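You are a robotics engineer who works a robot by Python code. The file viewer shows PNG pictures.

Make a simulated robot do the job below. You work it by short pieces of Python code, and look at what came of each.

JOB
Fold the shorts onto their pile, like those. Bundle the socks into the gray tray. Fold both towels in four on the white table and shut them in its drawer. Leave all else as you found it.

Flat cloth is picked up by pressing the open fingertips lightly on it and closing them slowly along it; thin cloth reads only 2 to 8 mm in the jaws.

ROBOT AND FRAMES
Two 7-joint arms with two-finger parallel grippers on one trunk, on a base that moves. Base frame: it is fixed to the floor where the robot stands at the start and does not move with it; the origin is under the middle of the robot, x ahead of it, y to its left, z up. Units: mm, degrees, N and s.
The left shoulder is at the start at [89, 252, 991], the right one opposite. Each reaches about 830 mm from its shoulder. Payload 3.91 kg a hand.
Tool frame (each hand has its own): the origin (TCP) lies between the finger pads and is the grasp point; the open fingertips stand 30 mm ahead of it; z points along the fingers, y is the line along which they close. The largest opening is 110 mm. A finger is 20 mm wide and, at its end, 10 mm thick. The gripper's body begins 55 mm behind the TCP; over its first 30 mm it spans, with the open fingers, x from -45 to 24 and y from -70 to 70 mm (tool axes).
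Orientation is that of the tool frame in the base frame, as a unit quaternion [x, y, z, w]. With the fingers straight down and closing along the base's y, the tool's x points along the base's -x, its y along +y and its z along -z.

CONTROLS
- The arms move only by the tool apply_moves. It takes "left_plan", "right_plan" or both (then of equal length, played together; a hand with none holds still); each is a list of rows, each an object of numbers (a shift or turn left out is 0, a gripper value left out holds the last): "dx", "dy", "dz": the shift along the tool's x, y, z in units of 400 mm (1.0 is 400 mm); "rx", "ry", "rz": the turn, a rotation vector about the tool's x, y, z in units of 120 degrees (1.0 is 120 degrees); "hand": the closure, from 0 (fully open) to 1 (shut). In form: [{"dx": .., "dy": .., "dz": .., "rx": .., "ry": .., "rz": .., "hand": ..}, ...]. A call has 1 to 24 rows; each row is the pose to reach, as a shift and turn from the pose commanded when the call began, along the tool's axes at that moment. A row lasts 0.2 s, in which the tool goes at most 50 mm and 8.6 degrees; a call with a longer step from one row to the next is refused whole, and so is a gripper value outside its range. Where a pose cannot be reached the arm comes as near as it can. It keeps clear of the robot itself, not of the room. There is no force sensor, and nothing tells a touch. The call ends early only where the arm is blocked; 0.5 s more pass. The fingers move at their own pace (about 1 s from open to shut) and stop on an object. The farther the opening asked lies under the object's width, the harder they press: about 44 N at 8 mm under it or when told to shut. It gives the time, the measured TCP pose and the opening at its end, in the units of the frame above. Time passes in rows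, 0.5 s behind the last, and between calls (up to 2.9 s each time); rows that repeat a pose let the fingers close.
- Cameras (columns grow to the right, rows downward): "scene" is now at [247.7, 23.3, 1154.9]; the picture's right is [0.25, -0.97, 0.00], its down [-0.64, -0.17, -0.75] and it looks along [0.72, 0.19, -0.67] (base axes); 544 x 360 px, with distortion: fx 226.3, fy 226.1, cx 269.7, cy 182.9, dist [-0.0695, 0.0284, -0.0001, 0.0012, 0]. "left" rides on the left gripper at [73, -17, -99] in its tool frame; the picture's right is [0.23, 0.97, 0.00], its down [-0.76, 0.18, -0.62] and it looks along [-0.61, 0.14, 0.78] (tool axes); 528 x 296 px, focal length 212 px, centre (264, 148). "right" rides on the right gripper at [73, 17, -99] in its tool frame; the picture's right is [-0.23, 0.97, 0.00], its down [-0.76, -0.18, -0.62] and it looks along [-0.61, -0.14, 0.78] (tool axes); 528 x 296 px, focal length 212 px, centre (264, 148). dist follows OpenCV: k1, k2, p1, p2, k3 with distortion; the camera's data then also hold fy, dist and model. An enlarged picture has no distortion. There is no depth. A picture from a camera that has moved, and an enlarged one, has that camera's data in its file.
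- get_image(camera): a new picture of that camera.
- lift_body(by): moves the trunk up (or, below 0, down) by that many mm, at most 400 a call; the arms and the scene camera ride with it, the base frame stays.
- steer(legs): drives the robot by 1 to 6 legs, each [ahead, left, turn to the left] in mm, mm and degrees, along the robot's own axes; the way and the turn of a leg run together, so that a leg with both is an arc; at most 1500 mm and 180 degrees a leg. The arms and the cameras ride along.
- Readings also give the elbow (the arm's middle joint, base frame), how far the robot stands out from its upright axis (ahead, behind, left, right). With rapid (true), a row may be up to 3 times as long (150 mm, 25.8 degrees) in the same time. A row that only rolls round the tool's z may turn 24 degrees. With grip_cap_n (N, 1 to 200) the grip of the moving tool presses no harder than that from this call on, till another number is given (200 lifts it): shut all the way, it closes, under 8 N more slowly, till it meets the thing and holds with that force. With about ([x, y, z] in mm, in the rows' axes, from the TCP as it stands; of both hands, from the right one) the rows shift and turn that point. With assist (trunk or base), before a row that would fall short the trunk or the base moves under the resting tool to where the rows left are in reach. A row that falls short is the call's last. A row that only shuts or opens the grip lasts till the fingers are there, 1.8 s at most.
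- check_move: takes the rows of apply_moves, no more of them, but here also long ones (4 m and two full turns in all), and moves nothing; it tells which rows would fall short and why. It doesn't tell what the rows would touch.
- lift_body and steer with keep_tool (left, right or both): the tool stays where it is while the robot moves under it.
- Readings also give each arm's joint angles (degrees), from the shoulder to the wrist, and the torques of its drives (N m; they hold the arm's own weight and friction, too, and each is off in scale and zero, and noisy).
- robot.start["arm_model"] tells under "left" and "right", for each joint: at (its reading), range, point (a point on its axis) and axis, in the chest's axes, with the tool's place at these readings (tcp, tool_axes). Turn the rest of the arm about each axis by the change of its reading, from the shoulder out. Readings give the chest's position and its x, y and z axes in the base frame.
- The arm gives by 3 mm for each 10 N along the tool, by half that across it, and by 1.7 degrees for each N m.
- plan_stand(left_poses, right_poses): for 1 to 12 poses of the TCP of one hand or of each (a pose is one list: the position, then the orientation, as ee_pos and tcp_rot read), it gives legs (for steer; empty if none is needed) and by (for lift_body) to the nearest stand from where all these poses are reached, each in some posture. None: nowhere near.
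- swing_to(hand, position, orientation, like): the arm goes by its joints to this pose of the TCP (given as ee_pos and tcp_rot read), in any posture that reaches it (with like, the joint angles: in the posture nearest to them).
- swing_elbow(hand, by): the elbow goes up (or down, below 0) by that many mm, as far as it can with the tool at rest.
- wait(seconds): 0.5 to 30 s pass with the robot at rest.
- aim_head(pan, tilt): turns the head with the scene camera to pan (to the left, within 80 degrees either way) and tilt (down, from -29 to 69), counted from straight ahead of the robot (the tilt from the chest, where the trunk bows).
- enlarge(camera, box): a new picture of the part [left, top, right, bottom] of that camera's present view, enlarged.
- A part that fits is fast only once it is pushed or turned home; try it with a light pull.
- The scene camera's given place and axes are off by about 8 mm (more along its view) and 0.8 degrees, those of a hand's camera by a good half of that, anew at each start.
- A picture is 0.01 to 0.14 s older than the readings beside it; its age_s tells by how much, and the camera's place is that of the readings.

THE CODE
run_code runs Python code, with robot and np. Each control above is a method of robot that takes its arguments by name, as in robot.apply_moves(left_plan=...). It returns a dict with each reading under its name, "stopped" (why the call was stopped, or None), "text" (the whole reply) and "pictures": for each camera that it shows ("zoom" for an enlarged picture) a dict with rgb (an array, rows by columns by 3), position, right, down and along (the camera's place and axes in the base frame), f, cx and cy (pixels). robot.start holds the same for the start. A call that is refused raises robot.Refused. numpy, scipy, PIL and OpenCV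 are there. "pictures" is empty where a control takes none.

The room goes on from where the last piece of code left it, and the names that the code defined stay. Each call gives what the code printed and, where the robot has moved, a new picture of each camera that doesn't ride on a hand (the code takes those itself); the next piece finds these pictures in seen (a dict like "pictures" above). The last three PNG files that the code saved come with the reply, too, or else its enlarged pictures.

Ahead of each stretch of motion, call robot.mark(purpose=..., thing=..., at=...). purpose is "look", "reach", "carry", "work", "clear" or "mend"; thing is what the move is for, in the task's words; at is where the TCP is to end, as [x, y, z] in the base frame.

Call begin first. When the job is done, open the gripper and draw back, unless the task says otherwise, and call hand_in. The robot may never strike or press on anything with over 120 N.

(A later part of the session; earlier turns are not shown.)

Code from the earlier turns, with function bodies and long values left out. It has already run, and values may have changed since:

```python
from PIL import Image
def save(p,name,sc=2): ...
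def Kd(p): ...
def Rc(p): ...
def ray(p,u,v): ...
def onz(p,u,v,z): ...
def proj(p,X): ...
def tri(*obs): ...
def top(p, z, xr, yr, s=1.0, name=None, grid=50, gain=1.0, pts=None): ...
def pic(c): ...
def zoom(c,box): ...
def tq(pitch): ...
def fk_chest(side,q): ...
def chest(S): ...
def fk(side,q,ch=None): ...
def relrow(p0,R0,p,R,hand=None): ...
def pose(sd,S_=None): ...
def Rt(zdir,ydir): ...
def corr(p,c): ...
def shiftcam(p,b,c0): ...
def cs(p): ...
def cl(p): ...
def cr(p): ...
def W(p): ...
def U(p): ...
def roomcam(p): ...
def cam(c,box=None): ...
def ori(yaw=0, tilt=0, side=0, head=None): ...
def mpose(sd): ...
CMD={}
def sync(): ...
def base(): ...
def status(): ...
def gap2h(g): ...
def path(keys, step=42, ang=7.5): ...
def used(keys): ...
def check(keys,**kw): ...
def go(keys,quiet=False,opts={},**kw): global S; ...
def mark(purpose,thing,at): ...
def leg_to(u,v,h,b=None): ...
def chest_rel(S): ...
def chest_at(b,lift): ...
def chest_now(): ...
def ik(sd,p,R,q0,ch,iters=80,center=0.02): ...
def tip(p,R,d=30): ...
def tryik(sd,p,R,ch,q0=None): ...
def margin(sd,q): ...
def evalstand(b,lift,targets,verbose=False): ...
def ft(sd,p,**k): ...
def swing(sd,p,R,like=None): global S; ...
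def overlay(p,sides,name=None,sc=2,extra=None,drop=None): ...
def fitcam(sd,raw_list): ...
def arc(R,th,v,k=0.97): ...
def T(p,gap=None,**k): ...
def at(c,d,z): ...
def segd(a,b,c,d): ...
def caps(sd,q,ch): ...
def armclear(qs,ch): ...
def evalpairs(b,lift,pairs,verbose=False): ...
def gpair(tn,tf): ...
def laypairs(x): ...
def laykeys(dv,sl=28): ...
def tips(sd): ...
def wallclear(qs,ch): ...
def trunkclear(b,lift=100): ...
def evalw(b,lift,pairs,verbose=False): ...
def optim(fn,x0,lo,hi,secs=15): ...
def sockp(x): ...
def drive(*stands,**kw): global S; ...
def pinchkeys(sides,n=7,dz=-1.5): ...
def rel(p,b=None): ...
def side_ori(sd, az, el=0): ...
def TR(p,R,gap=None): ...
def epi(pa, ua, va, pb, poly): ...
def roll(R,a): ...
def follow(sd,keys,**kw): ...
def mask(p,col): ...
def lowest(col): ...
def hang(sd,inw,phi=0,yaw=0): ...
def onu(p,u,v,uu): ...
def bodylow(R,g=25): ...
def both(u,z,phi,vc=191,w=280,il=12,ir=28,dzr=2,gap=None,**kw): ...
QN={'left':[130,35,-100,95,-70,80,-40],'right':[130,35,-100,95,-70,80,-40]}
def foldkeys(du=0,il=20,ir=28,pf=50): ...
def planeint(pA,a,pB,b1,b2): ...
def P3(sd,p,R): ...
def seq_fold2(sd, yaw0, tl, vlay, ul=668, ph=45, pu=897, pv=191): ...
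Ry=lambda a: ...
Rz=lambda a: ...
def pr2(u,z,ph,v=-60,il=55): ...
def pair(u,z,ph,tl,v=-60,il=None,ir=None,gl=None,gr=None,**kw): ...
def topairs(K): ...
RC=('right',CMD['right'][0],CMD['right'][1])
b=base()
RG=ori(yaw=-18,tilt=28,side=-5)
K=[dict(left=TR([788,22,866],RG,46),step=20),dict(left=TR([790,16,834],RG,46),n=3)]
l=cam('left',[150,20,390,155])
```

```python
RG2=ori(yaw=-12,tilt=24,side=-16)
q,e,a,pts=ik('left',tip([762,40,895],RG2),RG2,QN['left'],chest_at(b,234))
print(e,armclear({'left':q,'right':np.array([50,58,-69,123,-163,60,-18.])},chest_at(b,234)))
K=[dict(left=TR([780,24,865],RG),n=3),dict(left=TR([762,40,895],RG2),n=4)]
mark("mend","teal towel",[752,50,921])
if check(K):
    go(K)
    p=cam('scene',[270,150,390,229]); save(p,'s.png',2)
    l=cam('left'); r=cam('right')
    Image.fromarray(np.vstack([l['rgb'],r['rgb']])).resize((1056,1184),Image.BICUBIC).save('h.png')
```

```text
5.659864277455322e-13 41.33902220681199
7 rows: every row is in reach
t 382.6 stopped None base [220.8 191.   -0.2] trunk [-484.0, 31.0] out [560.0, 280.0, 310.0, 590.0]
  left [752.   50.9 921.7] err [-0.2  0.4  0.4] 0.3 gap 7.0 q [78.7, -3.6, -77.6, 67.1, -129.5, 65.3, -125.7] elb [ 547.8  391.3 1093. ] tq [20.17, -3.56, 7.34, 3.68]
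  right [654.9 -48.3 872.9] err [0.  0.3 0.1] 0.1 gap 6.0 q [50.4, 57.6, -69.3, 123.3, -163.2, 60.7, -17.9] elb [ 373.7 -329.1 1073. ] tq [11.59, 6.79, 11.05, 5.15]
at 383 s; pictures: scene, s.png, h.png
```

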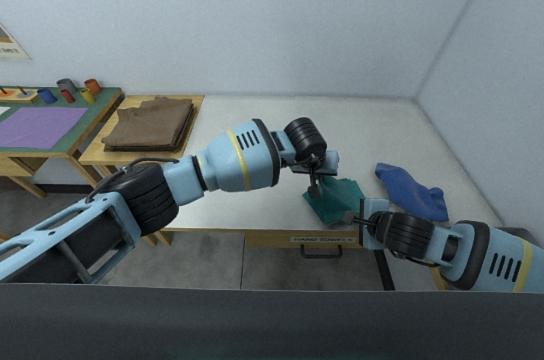

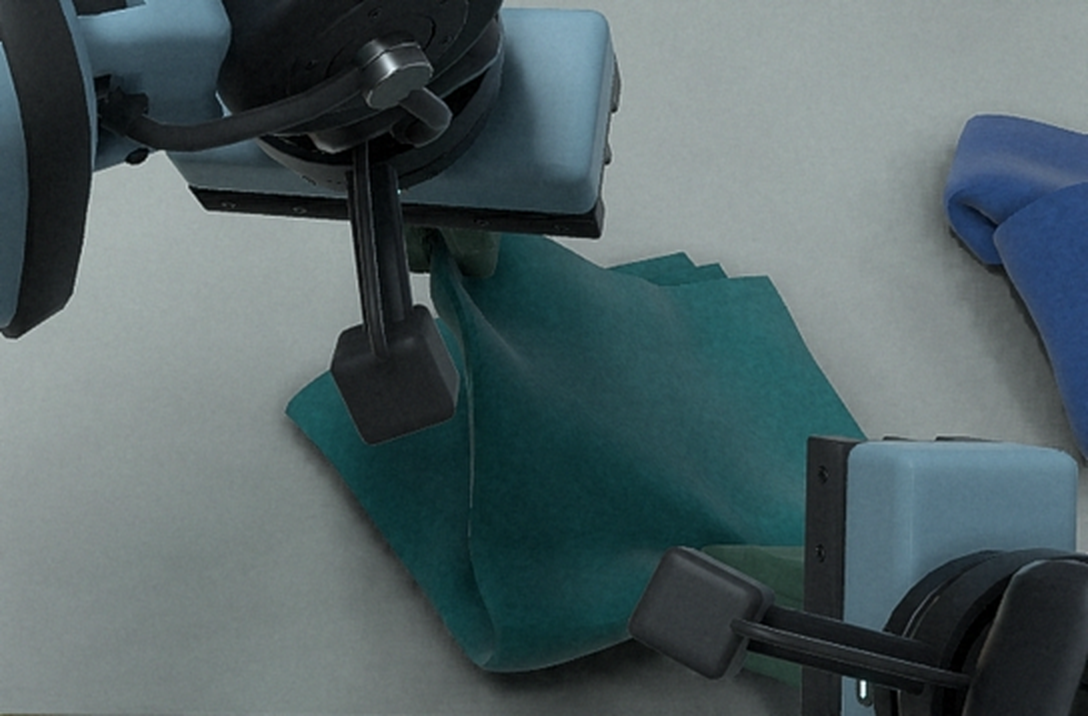

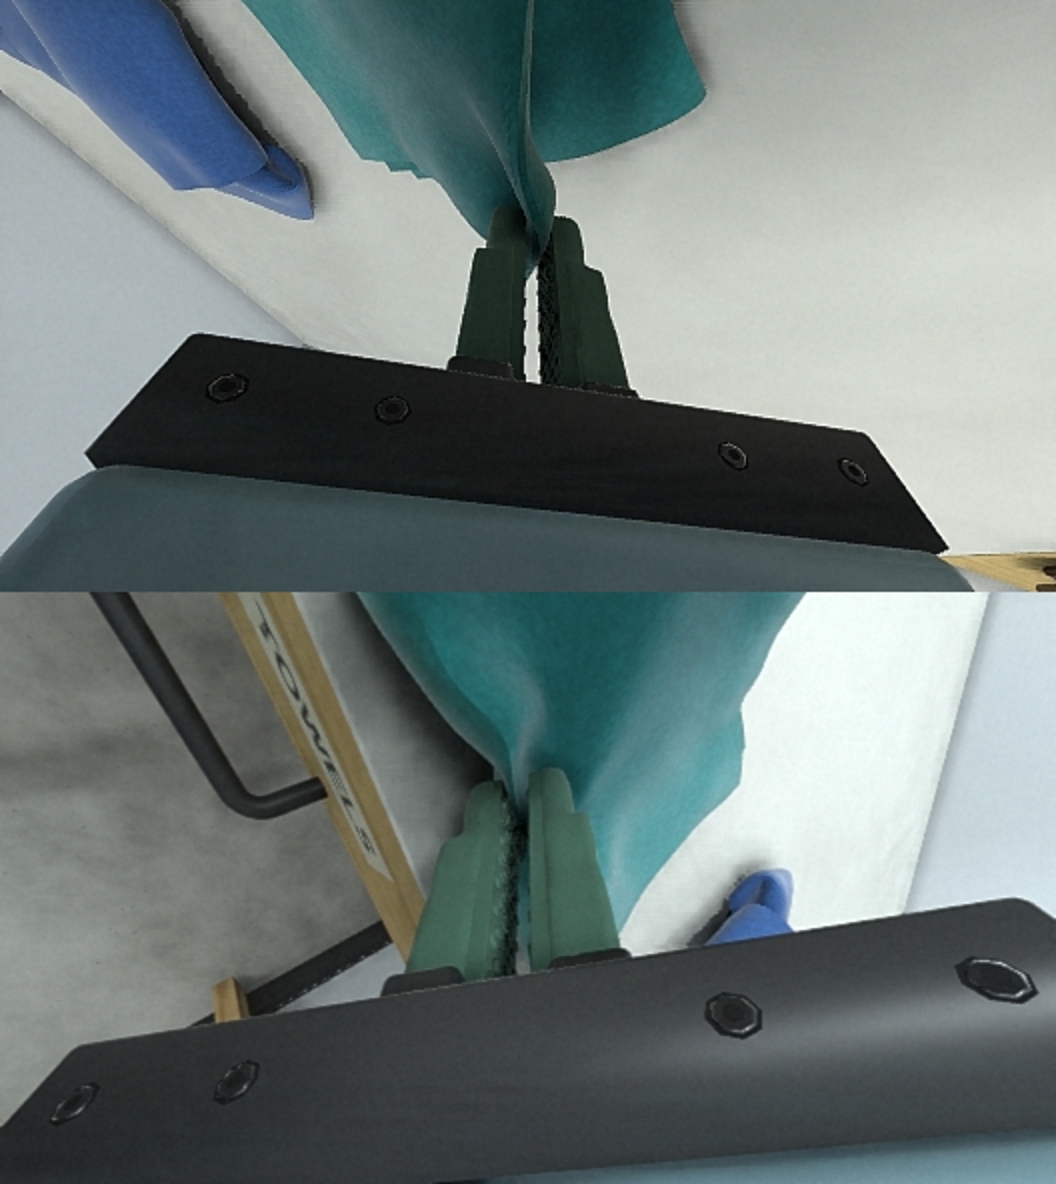

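```python
print('NL',onz(p,287/2,410/2,822),onz(l,706/2,94/2,822))
print('NR',onz(p,685/2,253/2,822),'mid',onz(p,720/2,263/2,826),'FR',onz(p,768/2,277/2,828))
print('foldL',onz(p,487/2,668/2,832))
top(p,826,(600,900),(-200,120),3,'t.png',gain=1.3)
```

```text
NL [751.2  84.1 822. ] [750.3  84.8 822. ]
NR [824.2 -68.  822. ] mid [816.3 -78.  826. ] FR [808.3 -93.  828. ]
foldL [647.5  32.1 832. ]
at 383 s; pictures: t.png
```

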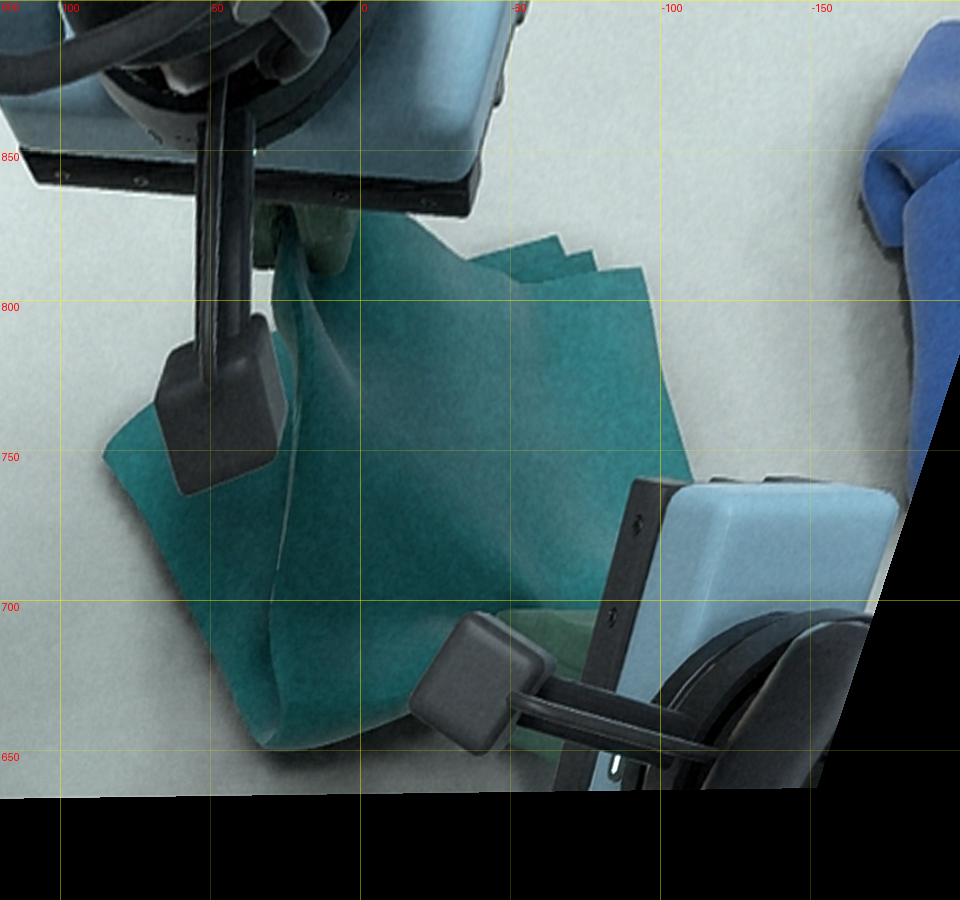

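```python
RG3=ori(yaw=4,tilt=20,side=-22)
qr=np.array([50,58,-69,123,-163,60,-18.])
for P_ in ([742,72,880],[742,74,842]):
    q,e,a,pts=ik('left',tip(P_,RG3),RG3,QN['left'],chest_at(b,234)); print(round(e,1),armclear({'left':q,'right':qr},chest_at(b,234)))
K=[dict(left=TR([742,70,880],RG3),n=4),dict(left=TR([742,74,845],RG3),n=3)]
mark("mend","teal towel",[732,85,871])
if check(K):
    go(K)
    p=cam('scene',[270,150,390,229]); save(p,'s.png',2)
    l=cam('left'); r=cam('right')
    Image.fromarray(np.vstack([l['rgb'],r['rgb']])).resize((1056,1184),Image.BICUBIC).save('h.png')
    top(p,826,(600,900),(-200,120),3,'t.png',gain=1.3)
```

```text
0.0 42.64497183375515
0.0 48.33680119644782
7 rows: every row is in reach
t 384.4 stopped None base [220.8 191.   -0.2] trunk [-484.0, 31.0] out [540.0, 280.0, 310.0, 590.0]
  left [730.9  83.6 871.4] err [-0.8 -0.9  0.3] 0.3 gap 7.0 q [70.8, 2.5, -76.8, 74.9, -137.3, 64.0, -108.9] elb [ 529.   426.8 1050. ] tq [18.83, -2.79, 6.97, 3.76]
  right [654.8 -48.2 872.7] err [-0.   0.4 -0.1] 0.1 gap 6.0 q [50.4, 57.7, -69.2, 123.4, -163.1, 60.8, -17.9] elb [ 373.7 -329.1 1073. ] tq [12.49, 6.49, 11.05, 4.91]
at 384 s; pictures: scene, s.png, h.png, t.png
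```

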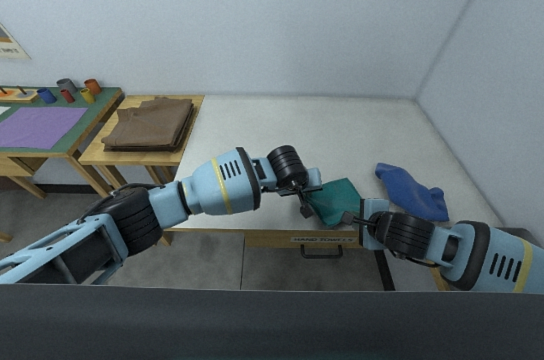

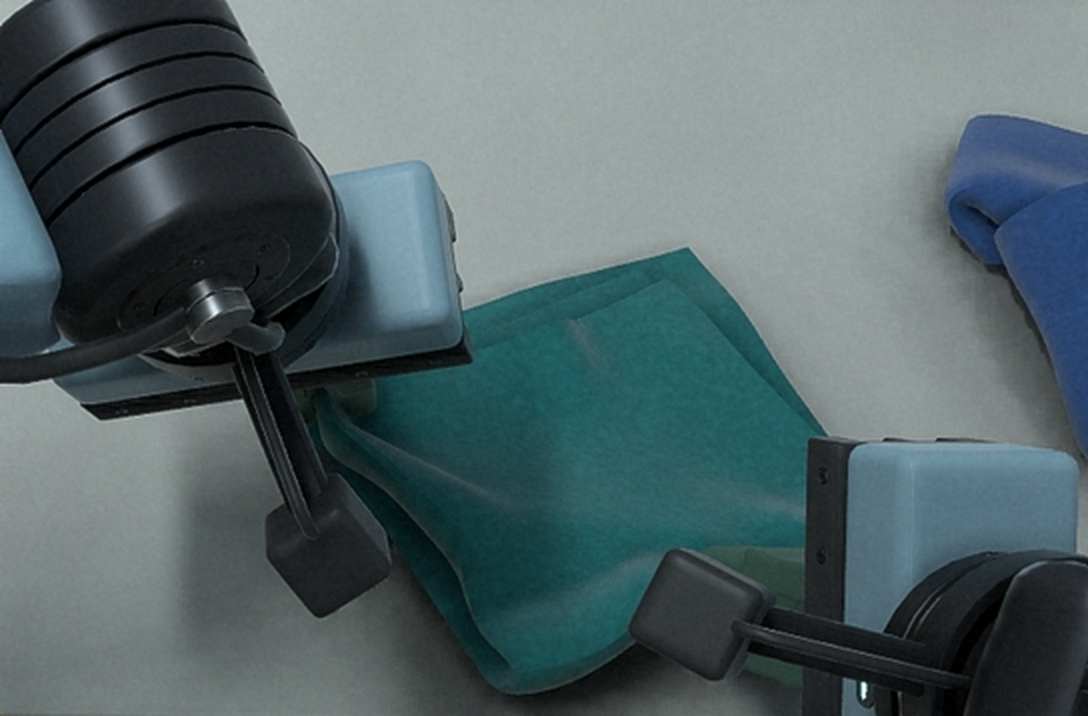

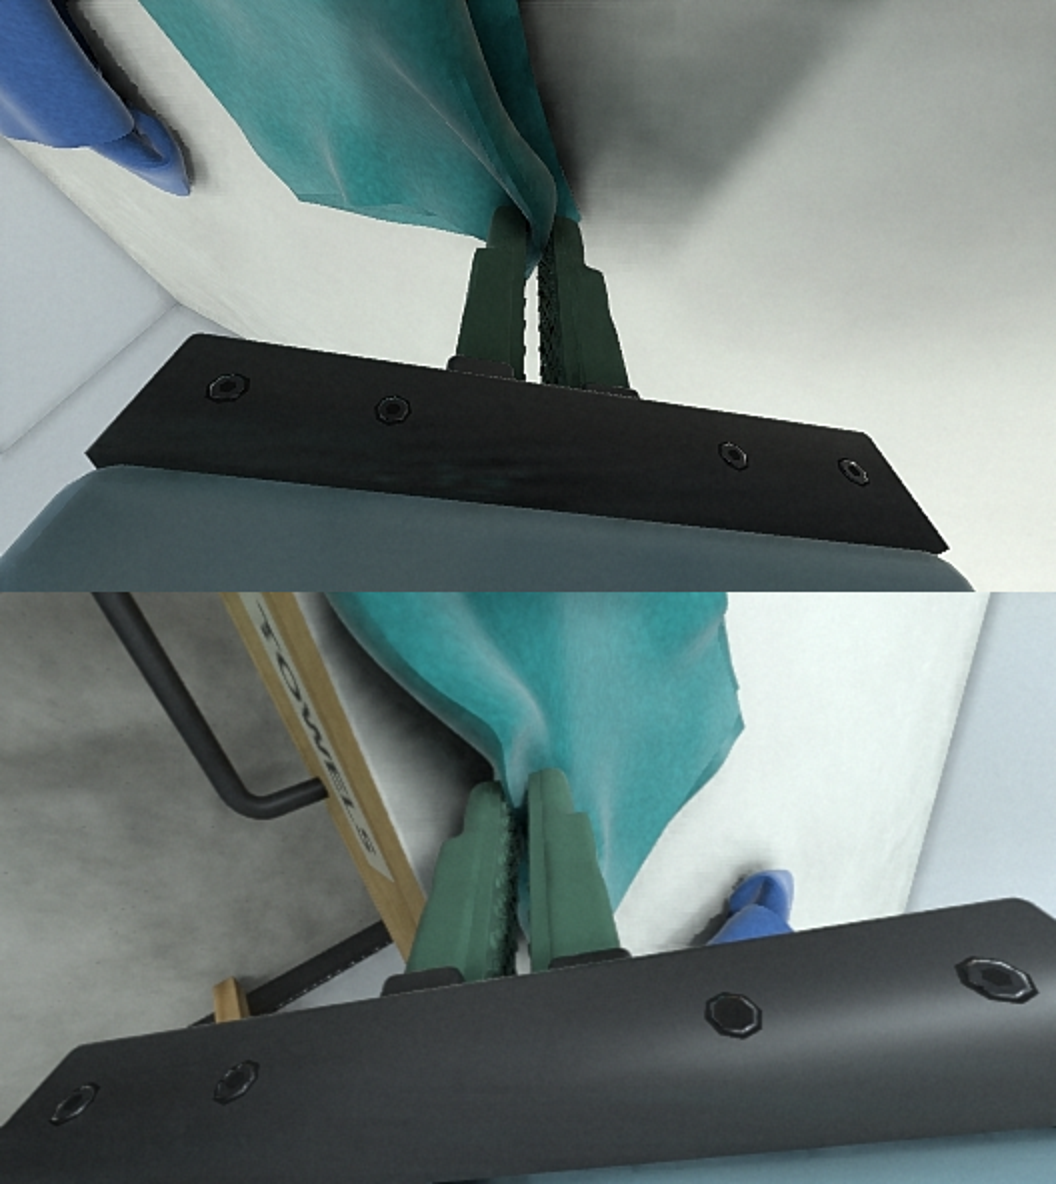

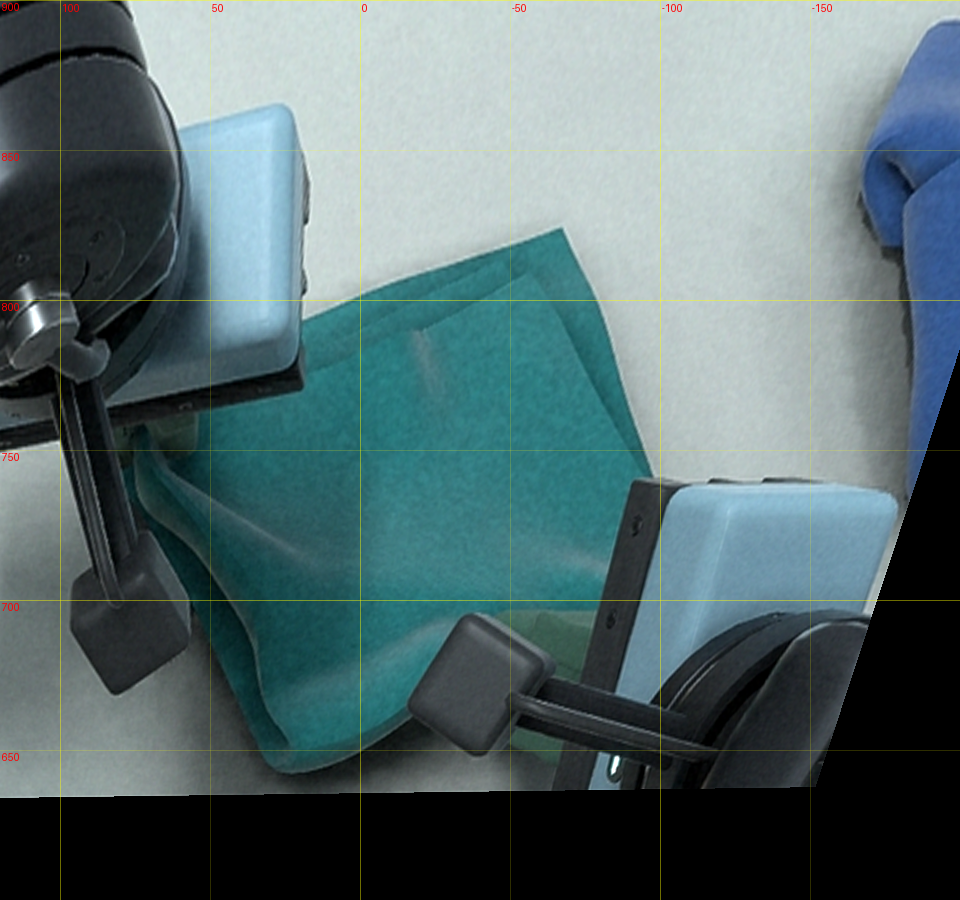

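```python
pR,RR0=CMD['right']; print(tips('right'))
RR1=hang('right',14,34); RR2=hang('right',22,22)
K=[dict(left=TR([752,75,841],RG3),right=TR([675,-45,846],RR0),n=2),
   dict(left=TR([753,76,843],RG3,20),right=TR([675,-45,847],RR0,20),n=2),
   dict(left=TR([745,90,878],RG3,24),right=TR([647,-51,868],RR1,20),n=4),
   dict(left=TR([715,220,960],ori(yaw=20,tilt=10,side=-25),30),right=TR([650,-130,950],RR2,30),step=35)]
mark("clear","teal towel",[640,-140,975])
if check(K):
    go(K)
    p=cam('scene',[270,150,390,229]); save(p,'s.png',2)
    p=cam('scene'); top(p,826,(600,1000),(-450,150),2,'t.png',gain=1.3)
```

```text
[674. -45. 850.]
13 rows: every row is in reach
t 387.8 stopped None base [220.8 191.   -0.2] trunk [-484.0, 31.0] out [520.0, 280.0, 450.0, 640.0]
  left [705.1 230.1 987. ] err [-1.1 -0.2  0.2] 0.3 gap 30.5 q [73.0, 26.4, -63.9, 105.9, -123.8, 81.2, -93.5] elb [ 518.7  565.1 1080. ] tq [18.17, -0.96, 7.66, 3.3]
  right [ 639.1 -141.8  976.1] err [-0.5 -0.6  0.3] 0.1 gap 30.0 q [64.0, 79.6, -62.6, 120.4, -97.4, 52.2, -56.4] elb [ 321.5 -384.9 1185.1] tq [11.51, 7.27, 12.41, 2.13]
at 388 s; pictures: scene, s.png, t.png
```

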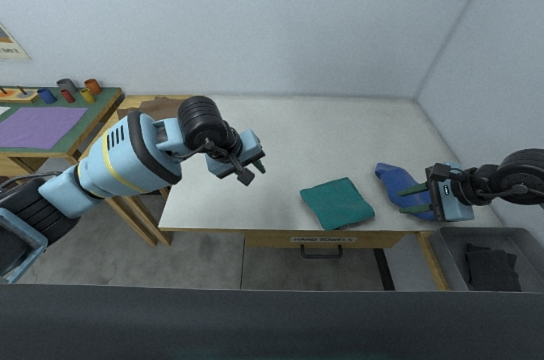

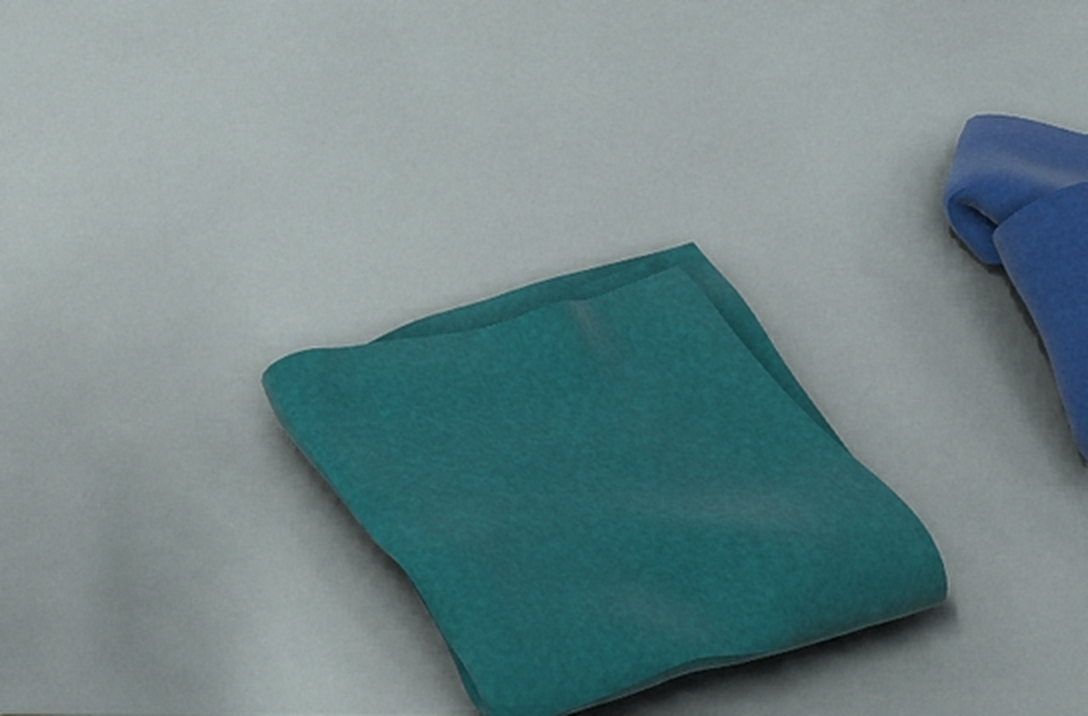

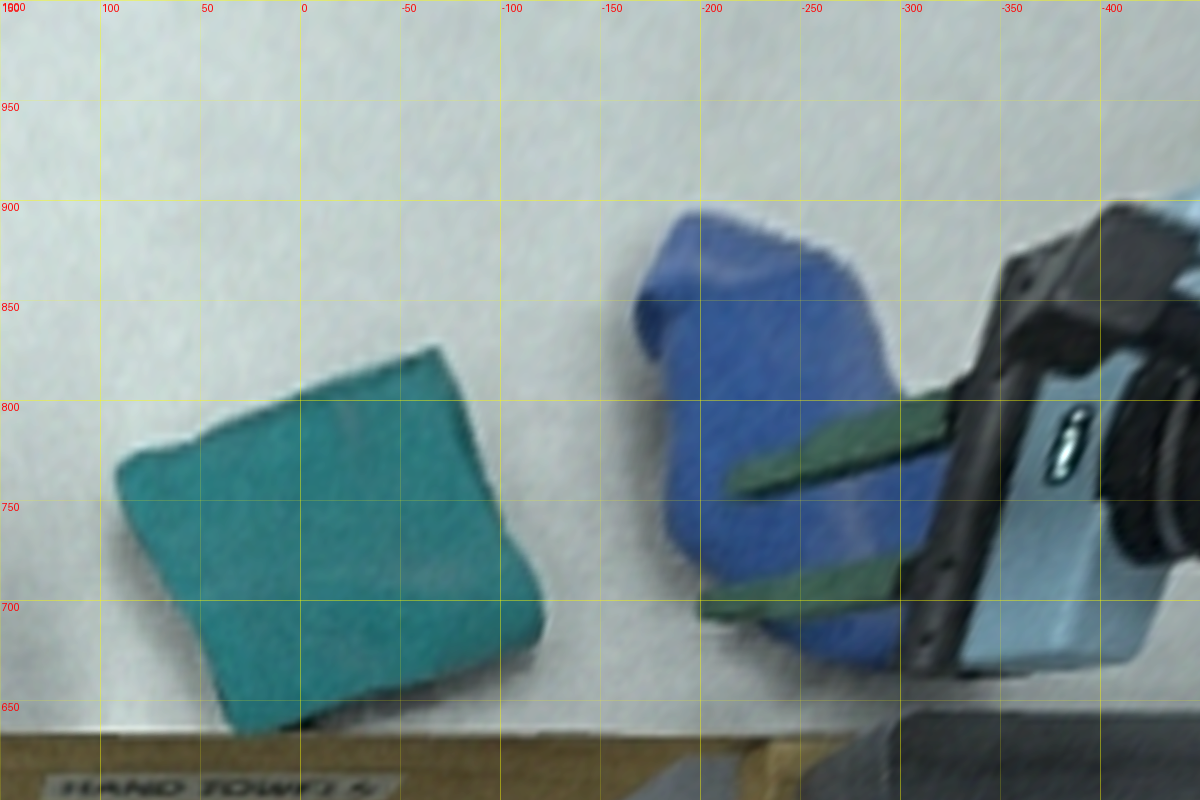

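```python
r=cam('right'); save(r,'h.png',2)
p=cam('scene',[360,150,480,229]); save(p,'s.png',2)
top(r,835,(600,950),(-450,-100),3,'t.png',gain=1.2)
```

```text
at 388 s; pictures: h.png, s.png, t.png
```

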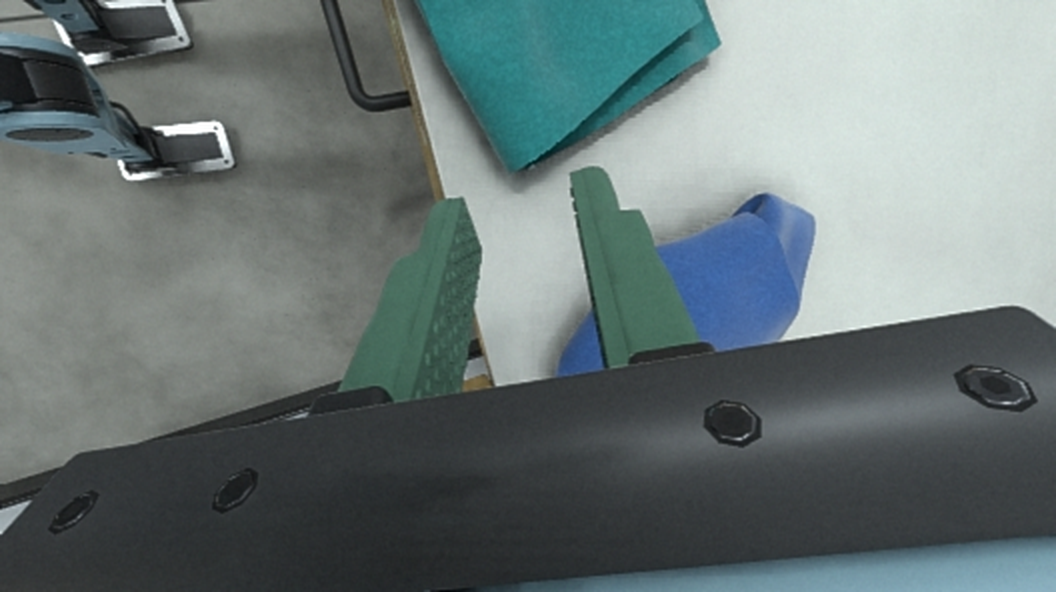

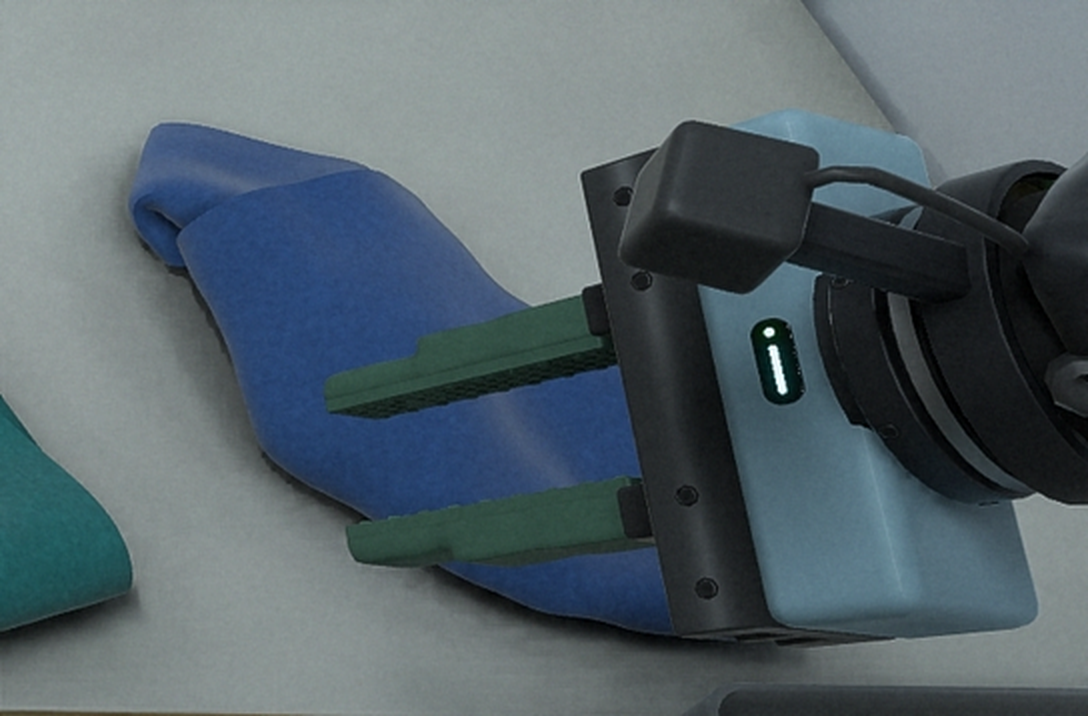

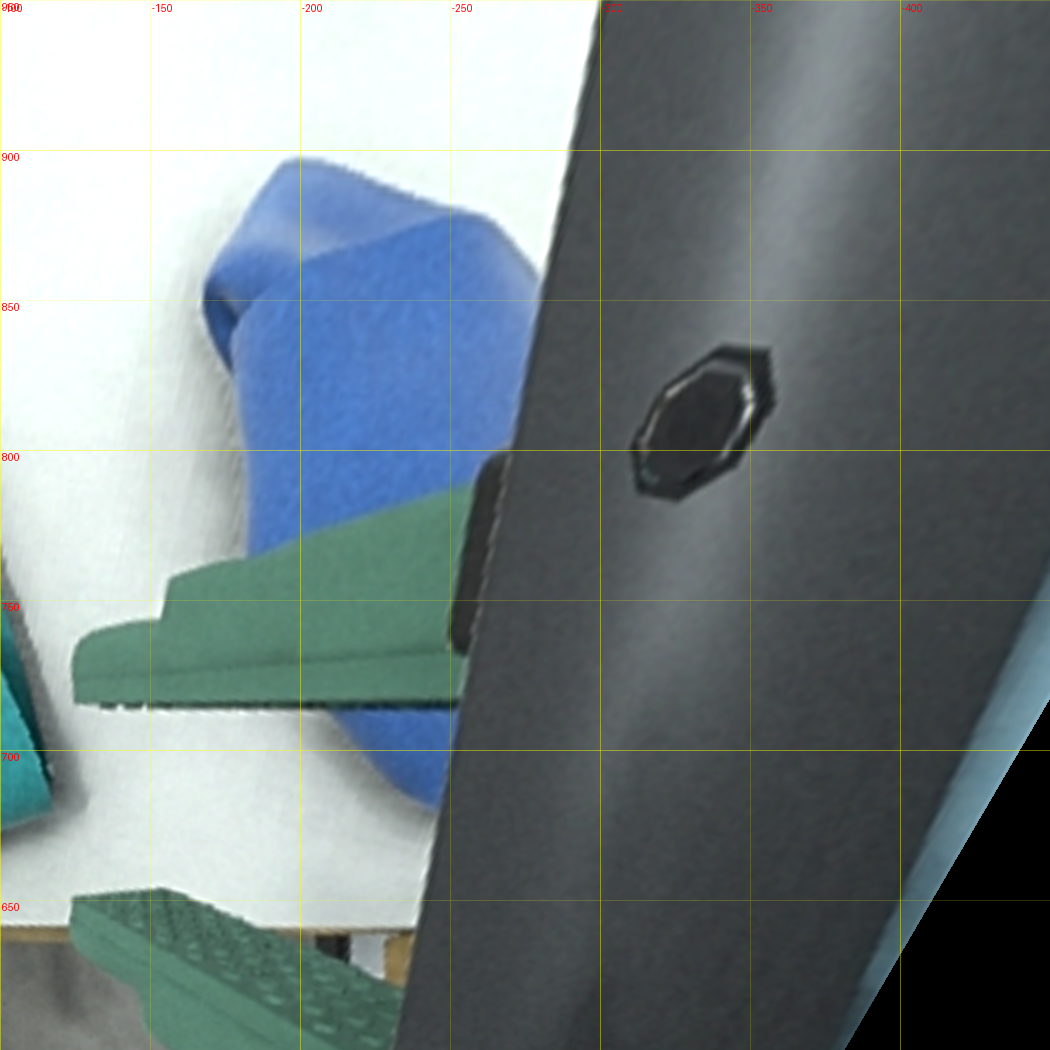

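```python
QN['right']=np.array([64,70,-62,110,-97,52,-56.])
for nm,R in (('a',hang('right',-8,15)),('b',hang('right',-15,20,yaw=-30)),('c',ori(yaw=180,tilt=-15,side=-10)),('d',hang('right',-10,20,yaw=-55)),('e',ori(yaw=-20,tilt=15,side=-10))):
    print(nm); evalw(base(),234,[[P3('right',[700,-290,930],R)],[P3('right',[685,-315,835],R)]],True)
for nm,R in (('b',hang('right',-15,20,yaw=-30)),('d',hang('right',-10,20,yaw=-55))):
    print(check([dict(right=TR([700,-285,935],R,44)),dict(right=TR([685,-315,835],R,44))]))
```

```text
a
trunk 239.8560852269015
   right [ 692.3 -285.8  958.7] err 0.0 0.0 q [  75.   73.  -70.  102. -114.   74.  -59.] elb [ 359. -372. 1179.] m 41
   clear 999 wall 40
   right [ 677.3 -310.8  863.7] err 0.0 0.0 q [  67.   72.  -75.   95. -119.   60.  -59.] elb [ 354. -370. 1158.] m 45
   clear 999 wall 42
b
trunk 239.8560852269015
   right [ 695.3 -278.3  957.2] err 0.0 0.0 q [  83.   66.  -79.  101. -125.   88.  -21.] elb [ 400. -354. 1176.] m 27
   clear 999 wall 58
   right [ 680.3 -303.3  862.2] err 0.0 0.0 q [  77.   65.  -88.   95. -129.   74.  -18.] elb [ 394. -352. 1155.] m 35
   clear 999 wall 60
c
trunk 239.8560852269015
   right [ 692.4 -295.2  958.5] err 0.0 0.0 q [ 68.  76. -61.  93. -92.  67.  12.] elb [ 342. -378. 1178.] m 48
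   clear 999 wall 34
   right [ 677.4 -320.2  863.5] err 0.0 0.0 q [ 59.  73. -65.  84. -91.  54.   4.] elb [ 341. -373. 1154.] m 60
   clear 999 wall 39
d
trunk 239.8560852269015
   right [ 698.5 -278.7  957.8] err 0.0 0.0 q [  85.   63.  -81.   96. -120.   92.   -0.] elb [ 416. -345. 1177.] m 23
   clear 999 wall 67
   right [ 683.5 -303.7  862.8] err 0.0 0.0 q [  80.   63.  -89.   89. -123.   78.    2.] elb [ 411. -343. 1156.] m 37
   clear 999 wall 69
e
trunk 239.8560852269015
   right [ 694.6 -282.5  958.5] err 0.0 0.0 q [  83.   70.  -79.  100. -117.   81. -126.] elb [ 383. -363. 1185.] m 34
   clear 999 wall 49
   right [ 679.6 -307.5  863.5] err 0.0 0.0 q [  77.   69.  -87.   94. -121.   67. -124.] elb [ 379. -361. 1164.] m 43
   clear 999 wall 51
11 rows: every row is in reach
True
13 rows: every row is in reach
True
at 388 s; pictures: scene
```

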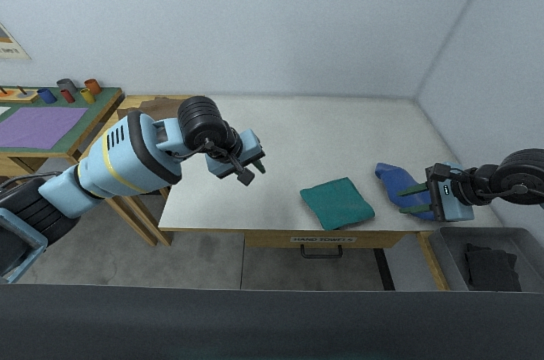

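```python
RB=hang('right',-12,18,yaw=-30)
K=[dict(right=TR([700,-290,925],RB,44),step=30)]
mark("reach","blue towel",[695,-284,953])
if check(K):
    go(K)
    r=cam('right'); save(r,'h.png',2)
    p=cam('scene',[360,150,480,229]); save(p,'s.png',2)
    top(r,832,(600,950),(-450,-100),3,'t.png',gain=1.2)
```

```text
7 rows: every row is in reach
t 389.9 stopped None base [220.8 191.   -0.2] trunk [-484.0, 31.0] out [540.0, 280.0, 450.0, 620.0]
  left [705.4 229.9 986.8] err [-0.8 -0.3  0. ] 0.3 gap 30.5 q [72.8, 26.4, -64.0, 105.8, -123.9, 81.1, -93.6] elb [ 518.7  565.1 1080. ] tq [17.68, -0.26, 7.85, 3.72]
  right [ 695.4 -280.   952.8] err [ 0.1  0.  -0.1] 0.3 gap 44.0 q [72.9, 65.6, -67.0, 100.0, -124.9, 89.2, -24.9] elb [ 390.6 -354.3 1156. ] tq [16.94, 6.38, 12.61, 2.68]
at 390 s; pictures: scene, h.png, s.png, t.png
```

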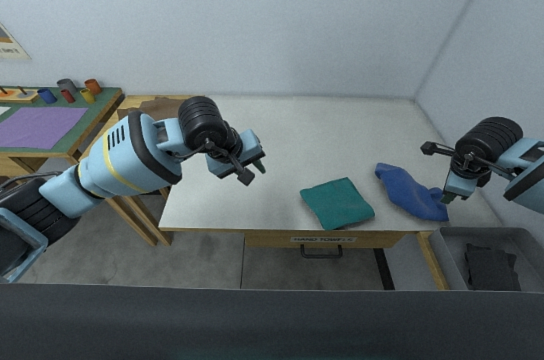

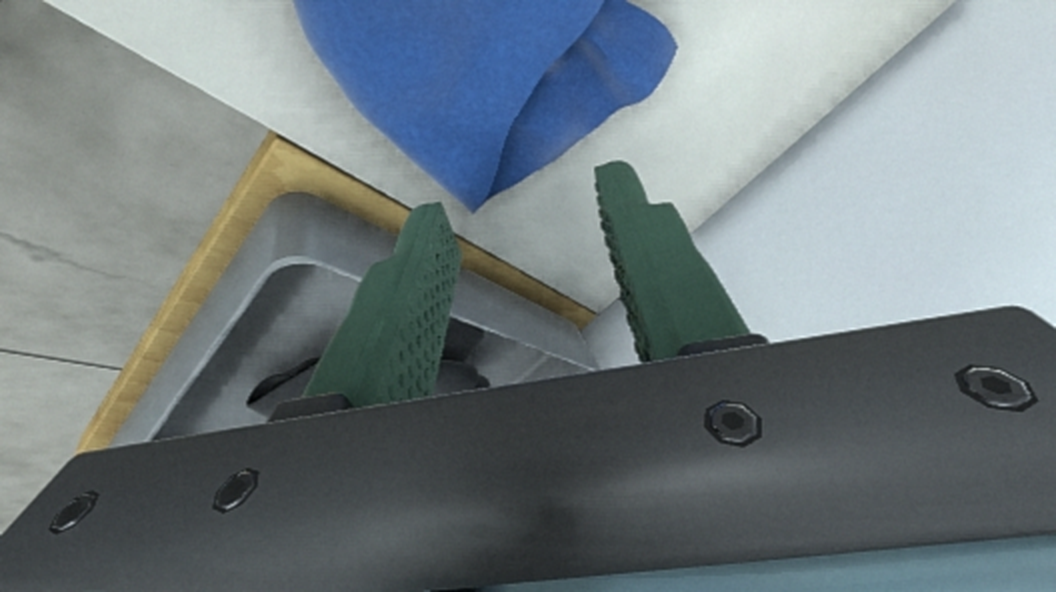

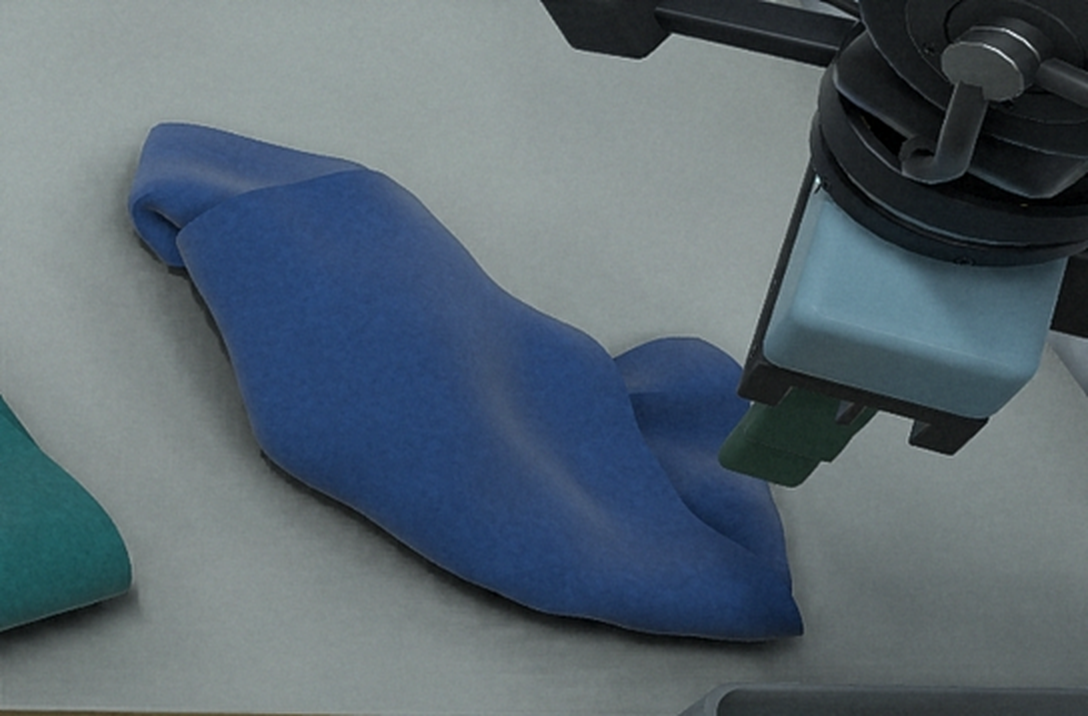

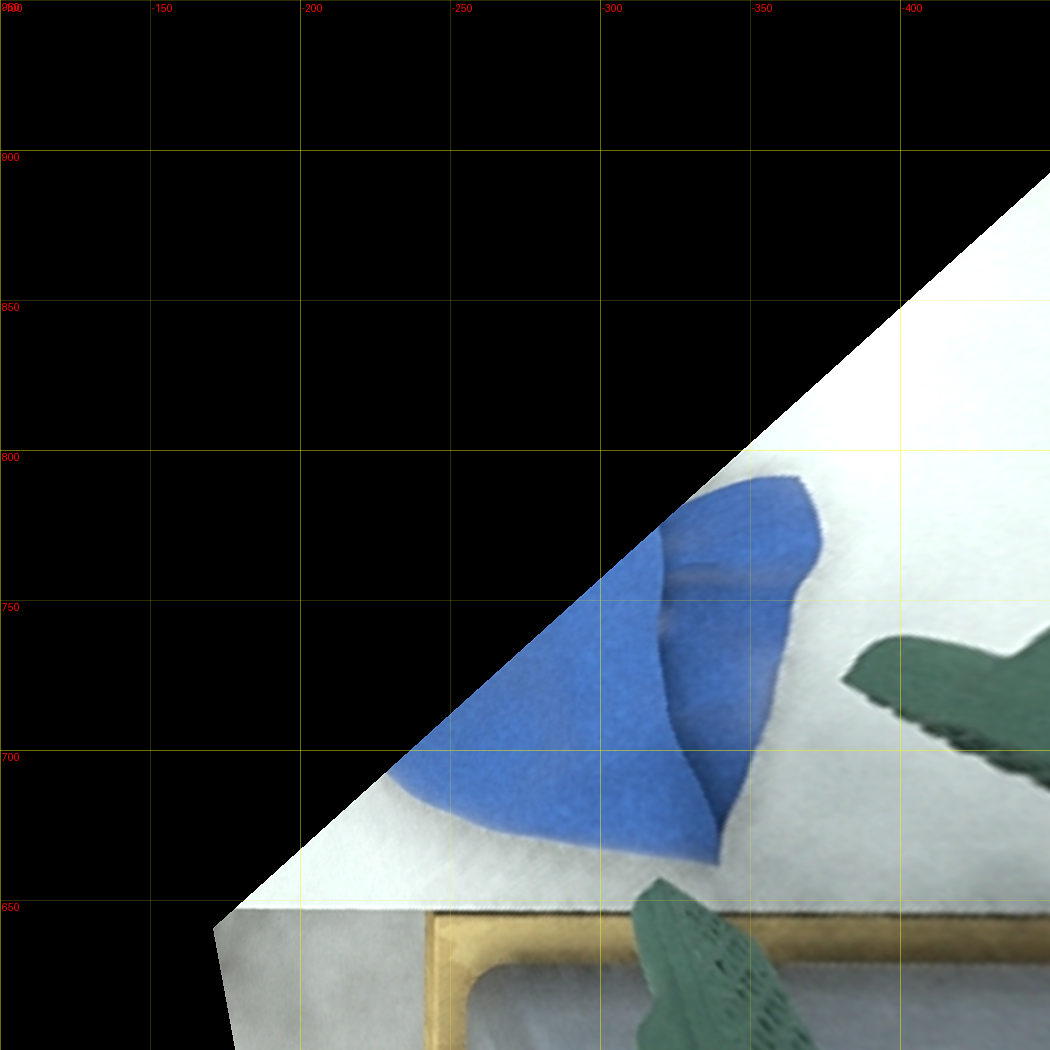

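```python
print(tri((p,802/2,632/2),(r,473/2,211/2)))
RB=hang('right',-10,8,yaw=-35)
K=[dict(right=TR([690,-306,870],RB,58),n=2),dict(right=TR([690,-308,835],RB,58),n=3)]
mark("reach","blue towel",[688,-301,864])
if check(K):
    go(K)
    go([dict(right=TR([690,-308,831],RB,0),n=6),dict(right=TR([690,-308,832],RB,0),n=1)])
    r=cam('right'); save(r,'h.png',2)
```

```text
(array([ 662.3, -338.8,  828.7]), [2.2, 2.2])
5 rows: every row is in reach
t 391.3 stopped None base [220.8 191.   -0.2] trunk [-484.0, 31.0] out [550.0, 280.0, 450.0, 600.0]
  left [705.1 230.2 987.1] err [-1.1 -0.1  0.3] 0.3 gap 30.5 q [72.8, 26.4, -64.0, 105.8, -123.9, 81.1, -93.6] elb [ 518.7  565.1 1080. ] tq [17.52, -0.53, 7.77, 3.52]
  right [ 689.6 -301.6  864.5] err [-0.  -0.2  0.2] 0.2 gap 58.0 q [66.7, 61.1, -67.8, 84.1, -118.6, 81.2, -30.8] elb [ 399.3 -341.2 1126.9] tq [15.62, 7.6, 11.54, 2.4]
t 393.8 stopped None base [220.8 191.   -0.2] trunk [-484.0, 31.0] out [550.0, 280.0, 450.0, 600.0]
  left [705.1 230.1 986.7] err [-1.1 -0.2 -0.1] 0.3 gap 30.5 q [72.8, 26.4, -64.0, 105.8, -123.9, 81.0, -93.6] elb [ 518.7  565.1 1080. ] tq [17.65, -0.2, 7.62, 3.75]
  right [ 689.9 -301.6  862.4] err [ 0.3 -0.2  1.1] 0.2 gap 7.5 q [66.6, 60.9, -67.8, 83.7, -118.6, 80.9, -31.0] elb [ 399.4 -340.  1126. ] tq [15.52, 7.77, 11.34, 3.65]
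at 394 s; pictures: scene, h.png
```

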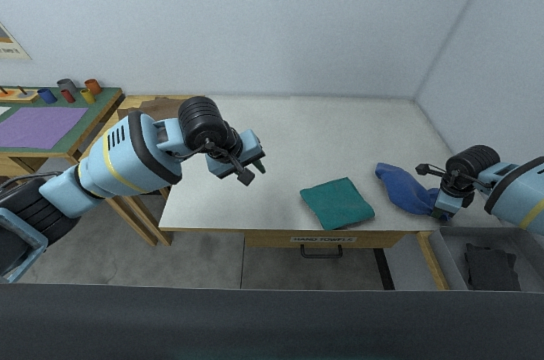

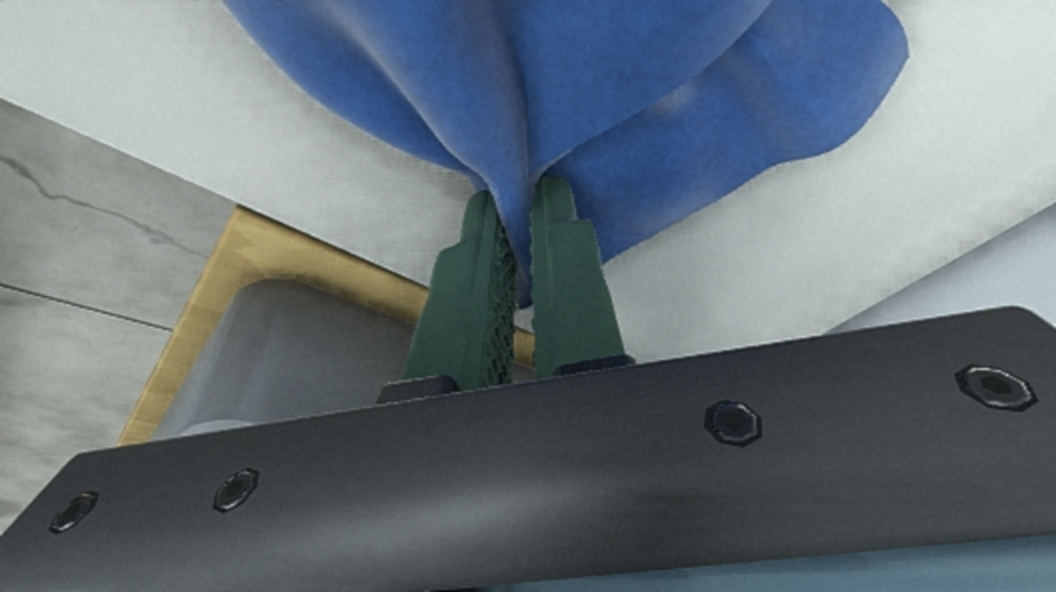

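```python
RU=hang('right',45,20)
K=[dict(right=TR([735,-285,960],RB),step=35),
   dict(right=TR([755,-240,1130],hang('right',15,18,yaw=-15)),left=TR([700,330,985],hang('left',45,20),40),step=35),
   dict(right=TR([745,-130,1275],hang('right',35,20)),left=TR([700,380,1000],hang('left',65,10),44),step=35),
   dict(right=TR([715,110,1320],RU),step=30)]
mark("carry","blue towel",[708,89,1340])
if check(K):
    go(K)
    drive((255,300,0))
    S=robot.aim_head(pan=0,tilt=35)
    p=cam('scene'); save(p,'s.png',2)
```

```text
28 rows: every row is in reach
t 400.4 stopped None base [220.8 191.1  -0.2] trunk [-484.0, 31.0] out [540.0, 280.0, 560.0, 500.0]
  left [ 697.   407.6 1012.5] err [-0.8  0.4  0. ] 0.3 gap 44.5 q [44.6, 45.7, -25.4, 95.0, -68.9, 72.7, -76.1] elb [ 392.5  670.1 1035. ] tq [14.25, 6.86, 7.26, 4.56]
  right [ 706.5   88.8 1339.8] err [-1.3 -0.  -0.1] 0.2 gap 7.0 q [104.5, 33.6, -46.1, 95.0, -79.0, 85.6, -33.0] elb [ 535.2 -228.9 1251.9] tq [19.32, 0.23, 11.63, 1.46]
t 402.6 stopped None base [254.4 296.2   0.5] trunk [-484.0, 31.0] out [540.0, 280.0, 560.0, 500.0]
  left [ 729.6  515.8 1012.9] err [0. 0. 0.] 0.0 gap 44.5 q [44.6, 45.7, -25.4, 95.1, -68.9, 72.6, -76.1] elb [ 425.   778.  1034.9] tq [14.67, 6.66, 7.13, 4.74]
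  right [ 740.8  197.3 1339.7] err [0. 0. 0.] 0.0 gap 7.0 q [104.4, 33.7, -46.0, 95.0, -79.0, 85.6, -33.1] elb [ 570.2 -121.6 1250.9] tq [20.15, 0.24, 11.92, 1.89]
at 404 s; pictures: scene, s.png
```

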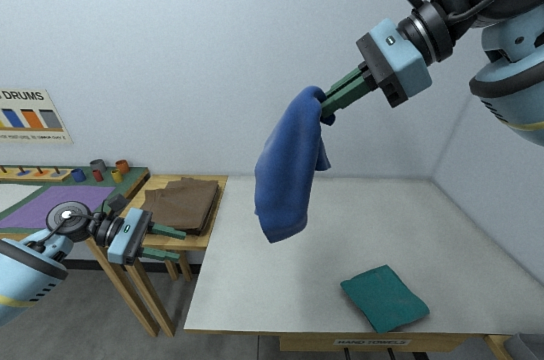

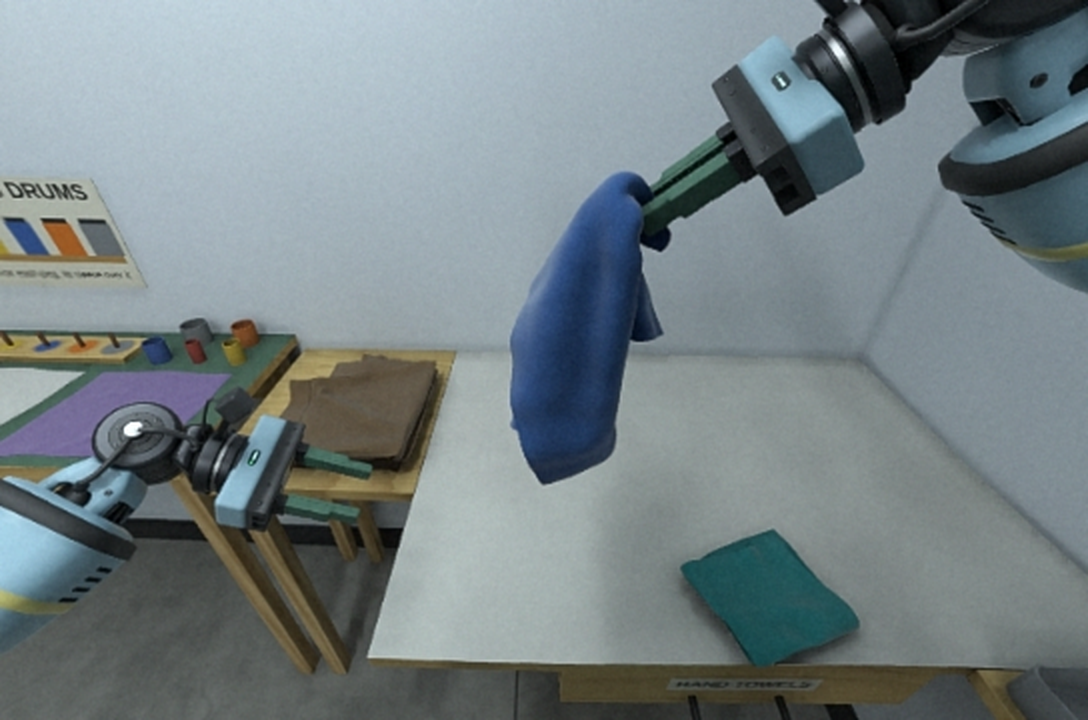

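```python
S=robot.wait(seconds=2)
p=cam('scene',[170,70,430,250]); 
Image.fromarray(np.clip(p['rgb']*1.5,0,255).astype(np.uint8)).resize((p['rgb'].shape[1]*2,p['rgb'].shape[0]*2),Image.BICUBIC).save('s.png')
r=cam('right'); save(r,'h.png',2)
print(p['rgb'].shape, p['position'])
```

```text
(358, 544, 3) [ 400.1  294.5 1413.4]
at 409 s; pictures: scene, s.png, h.png
```

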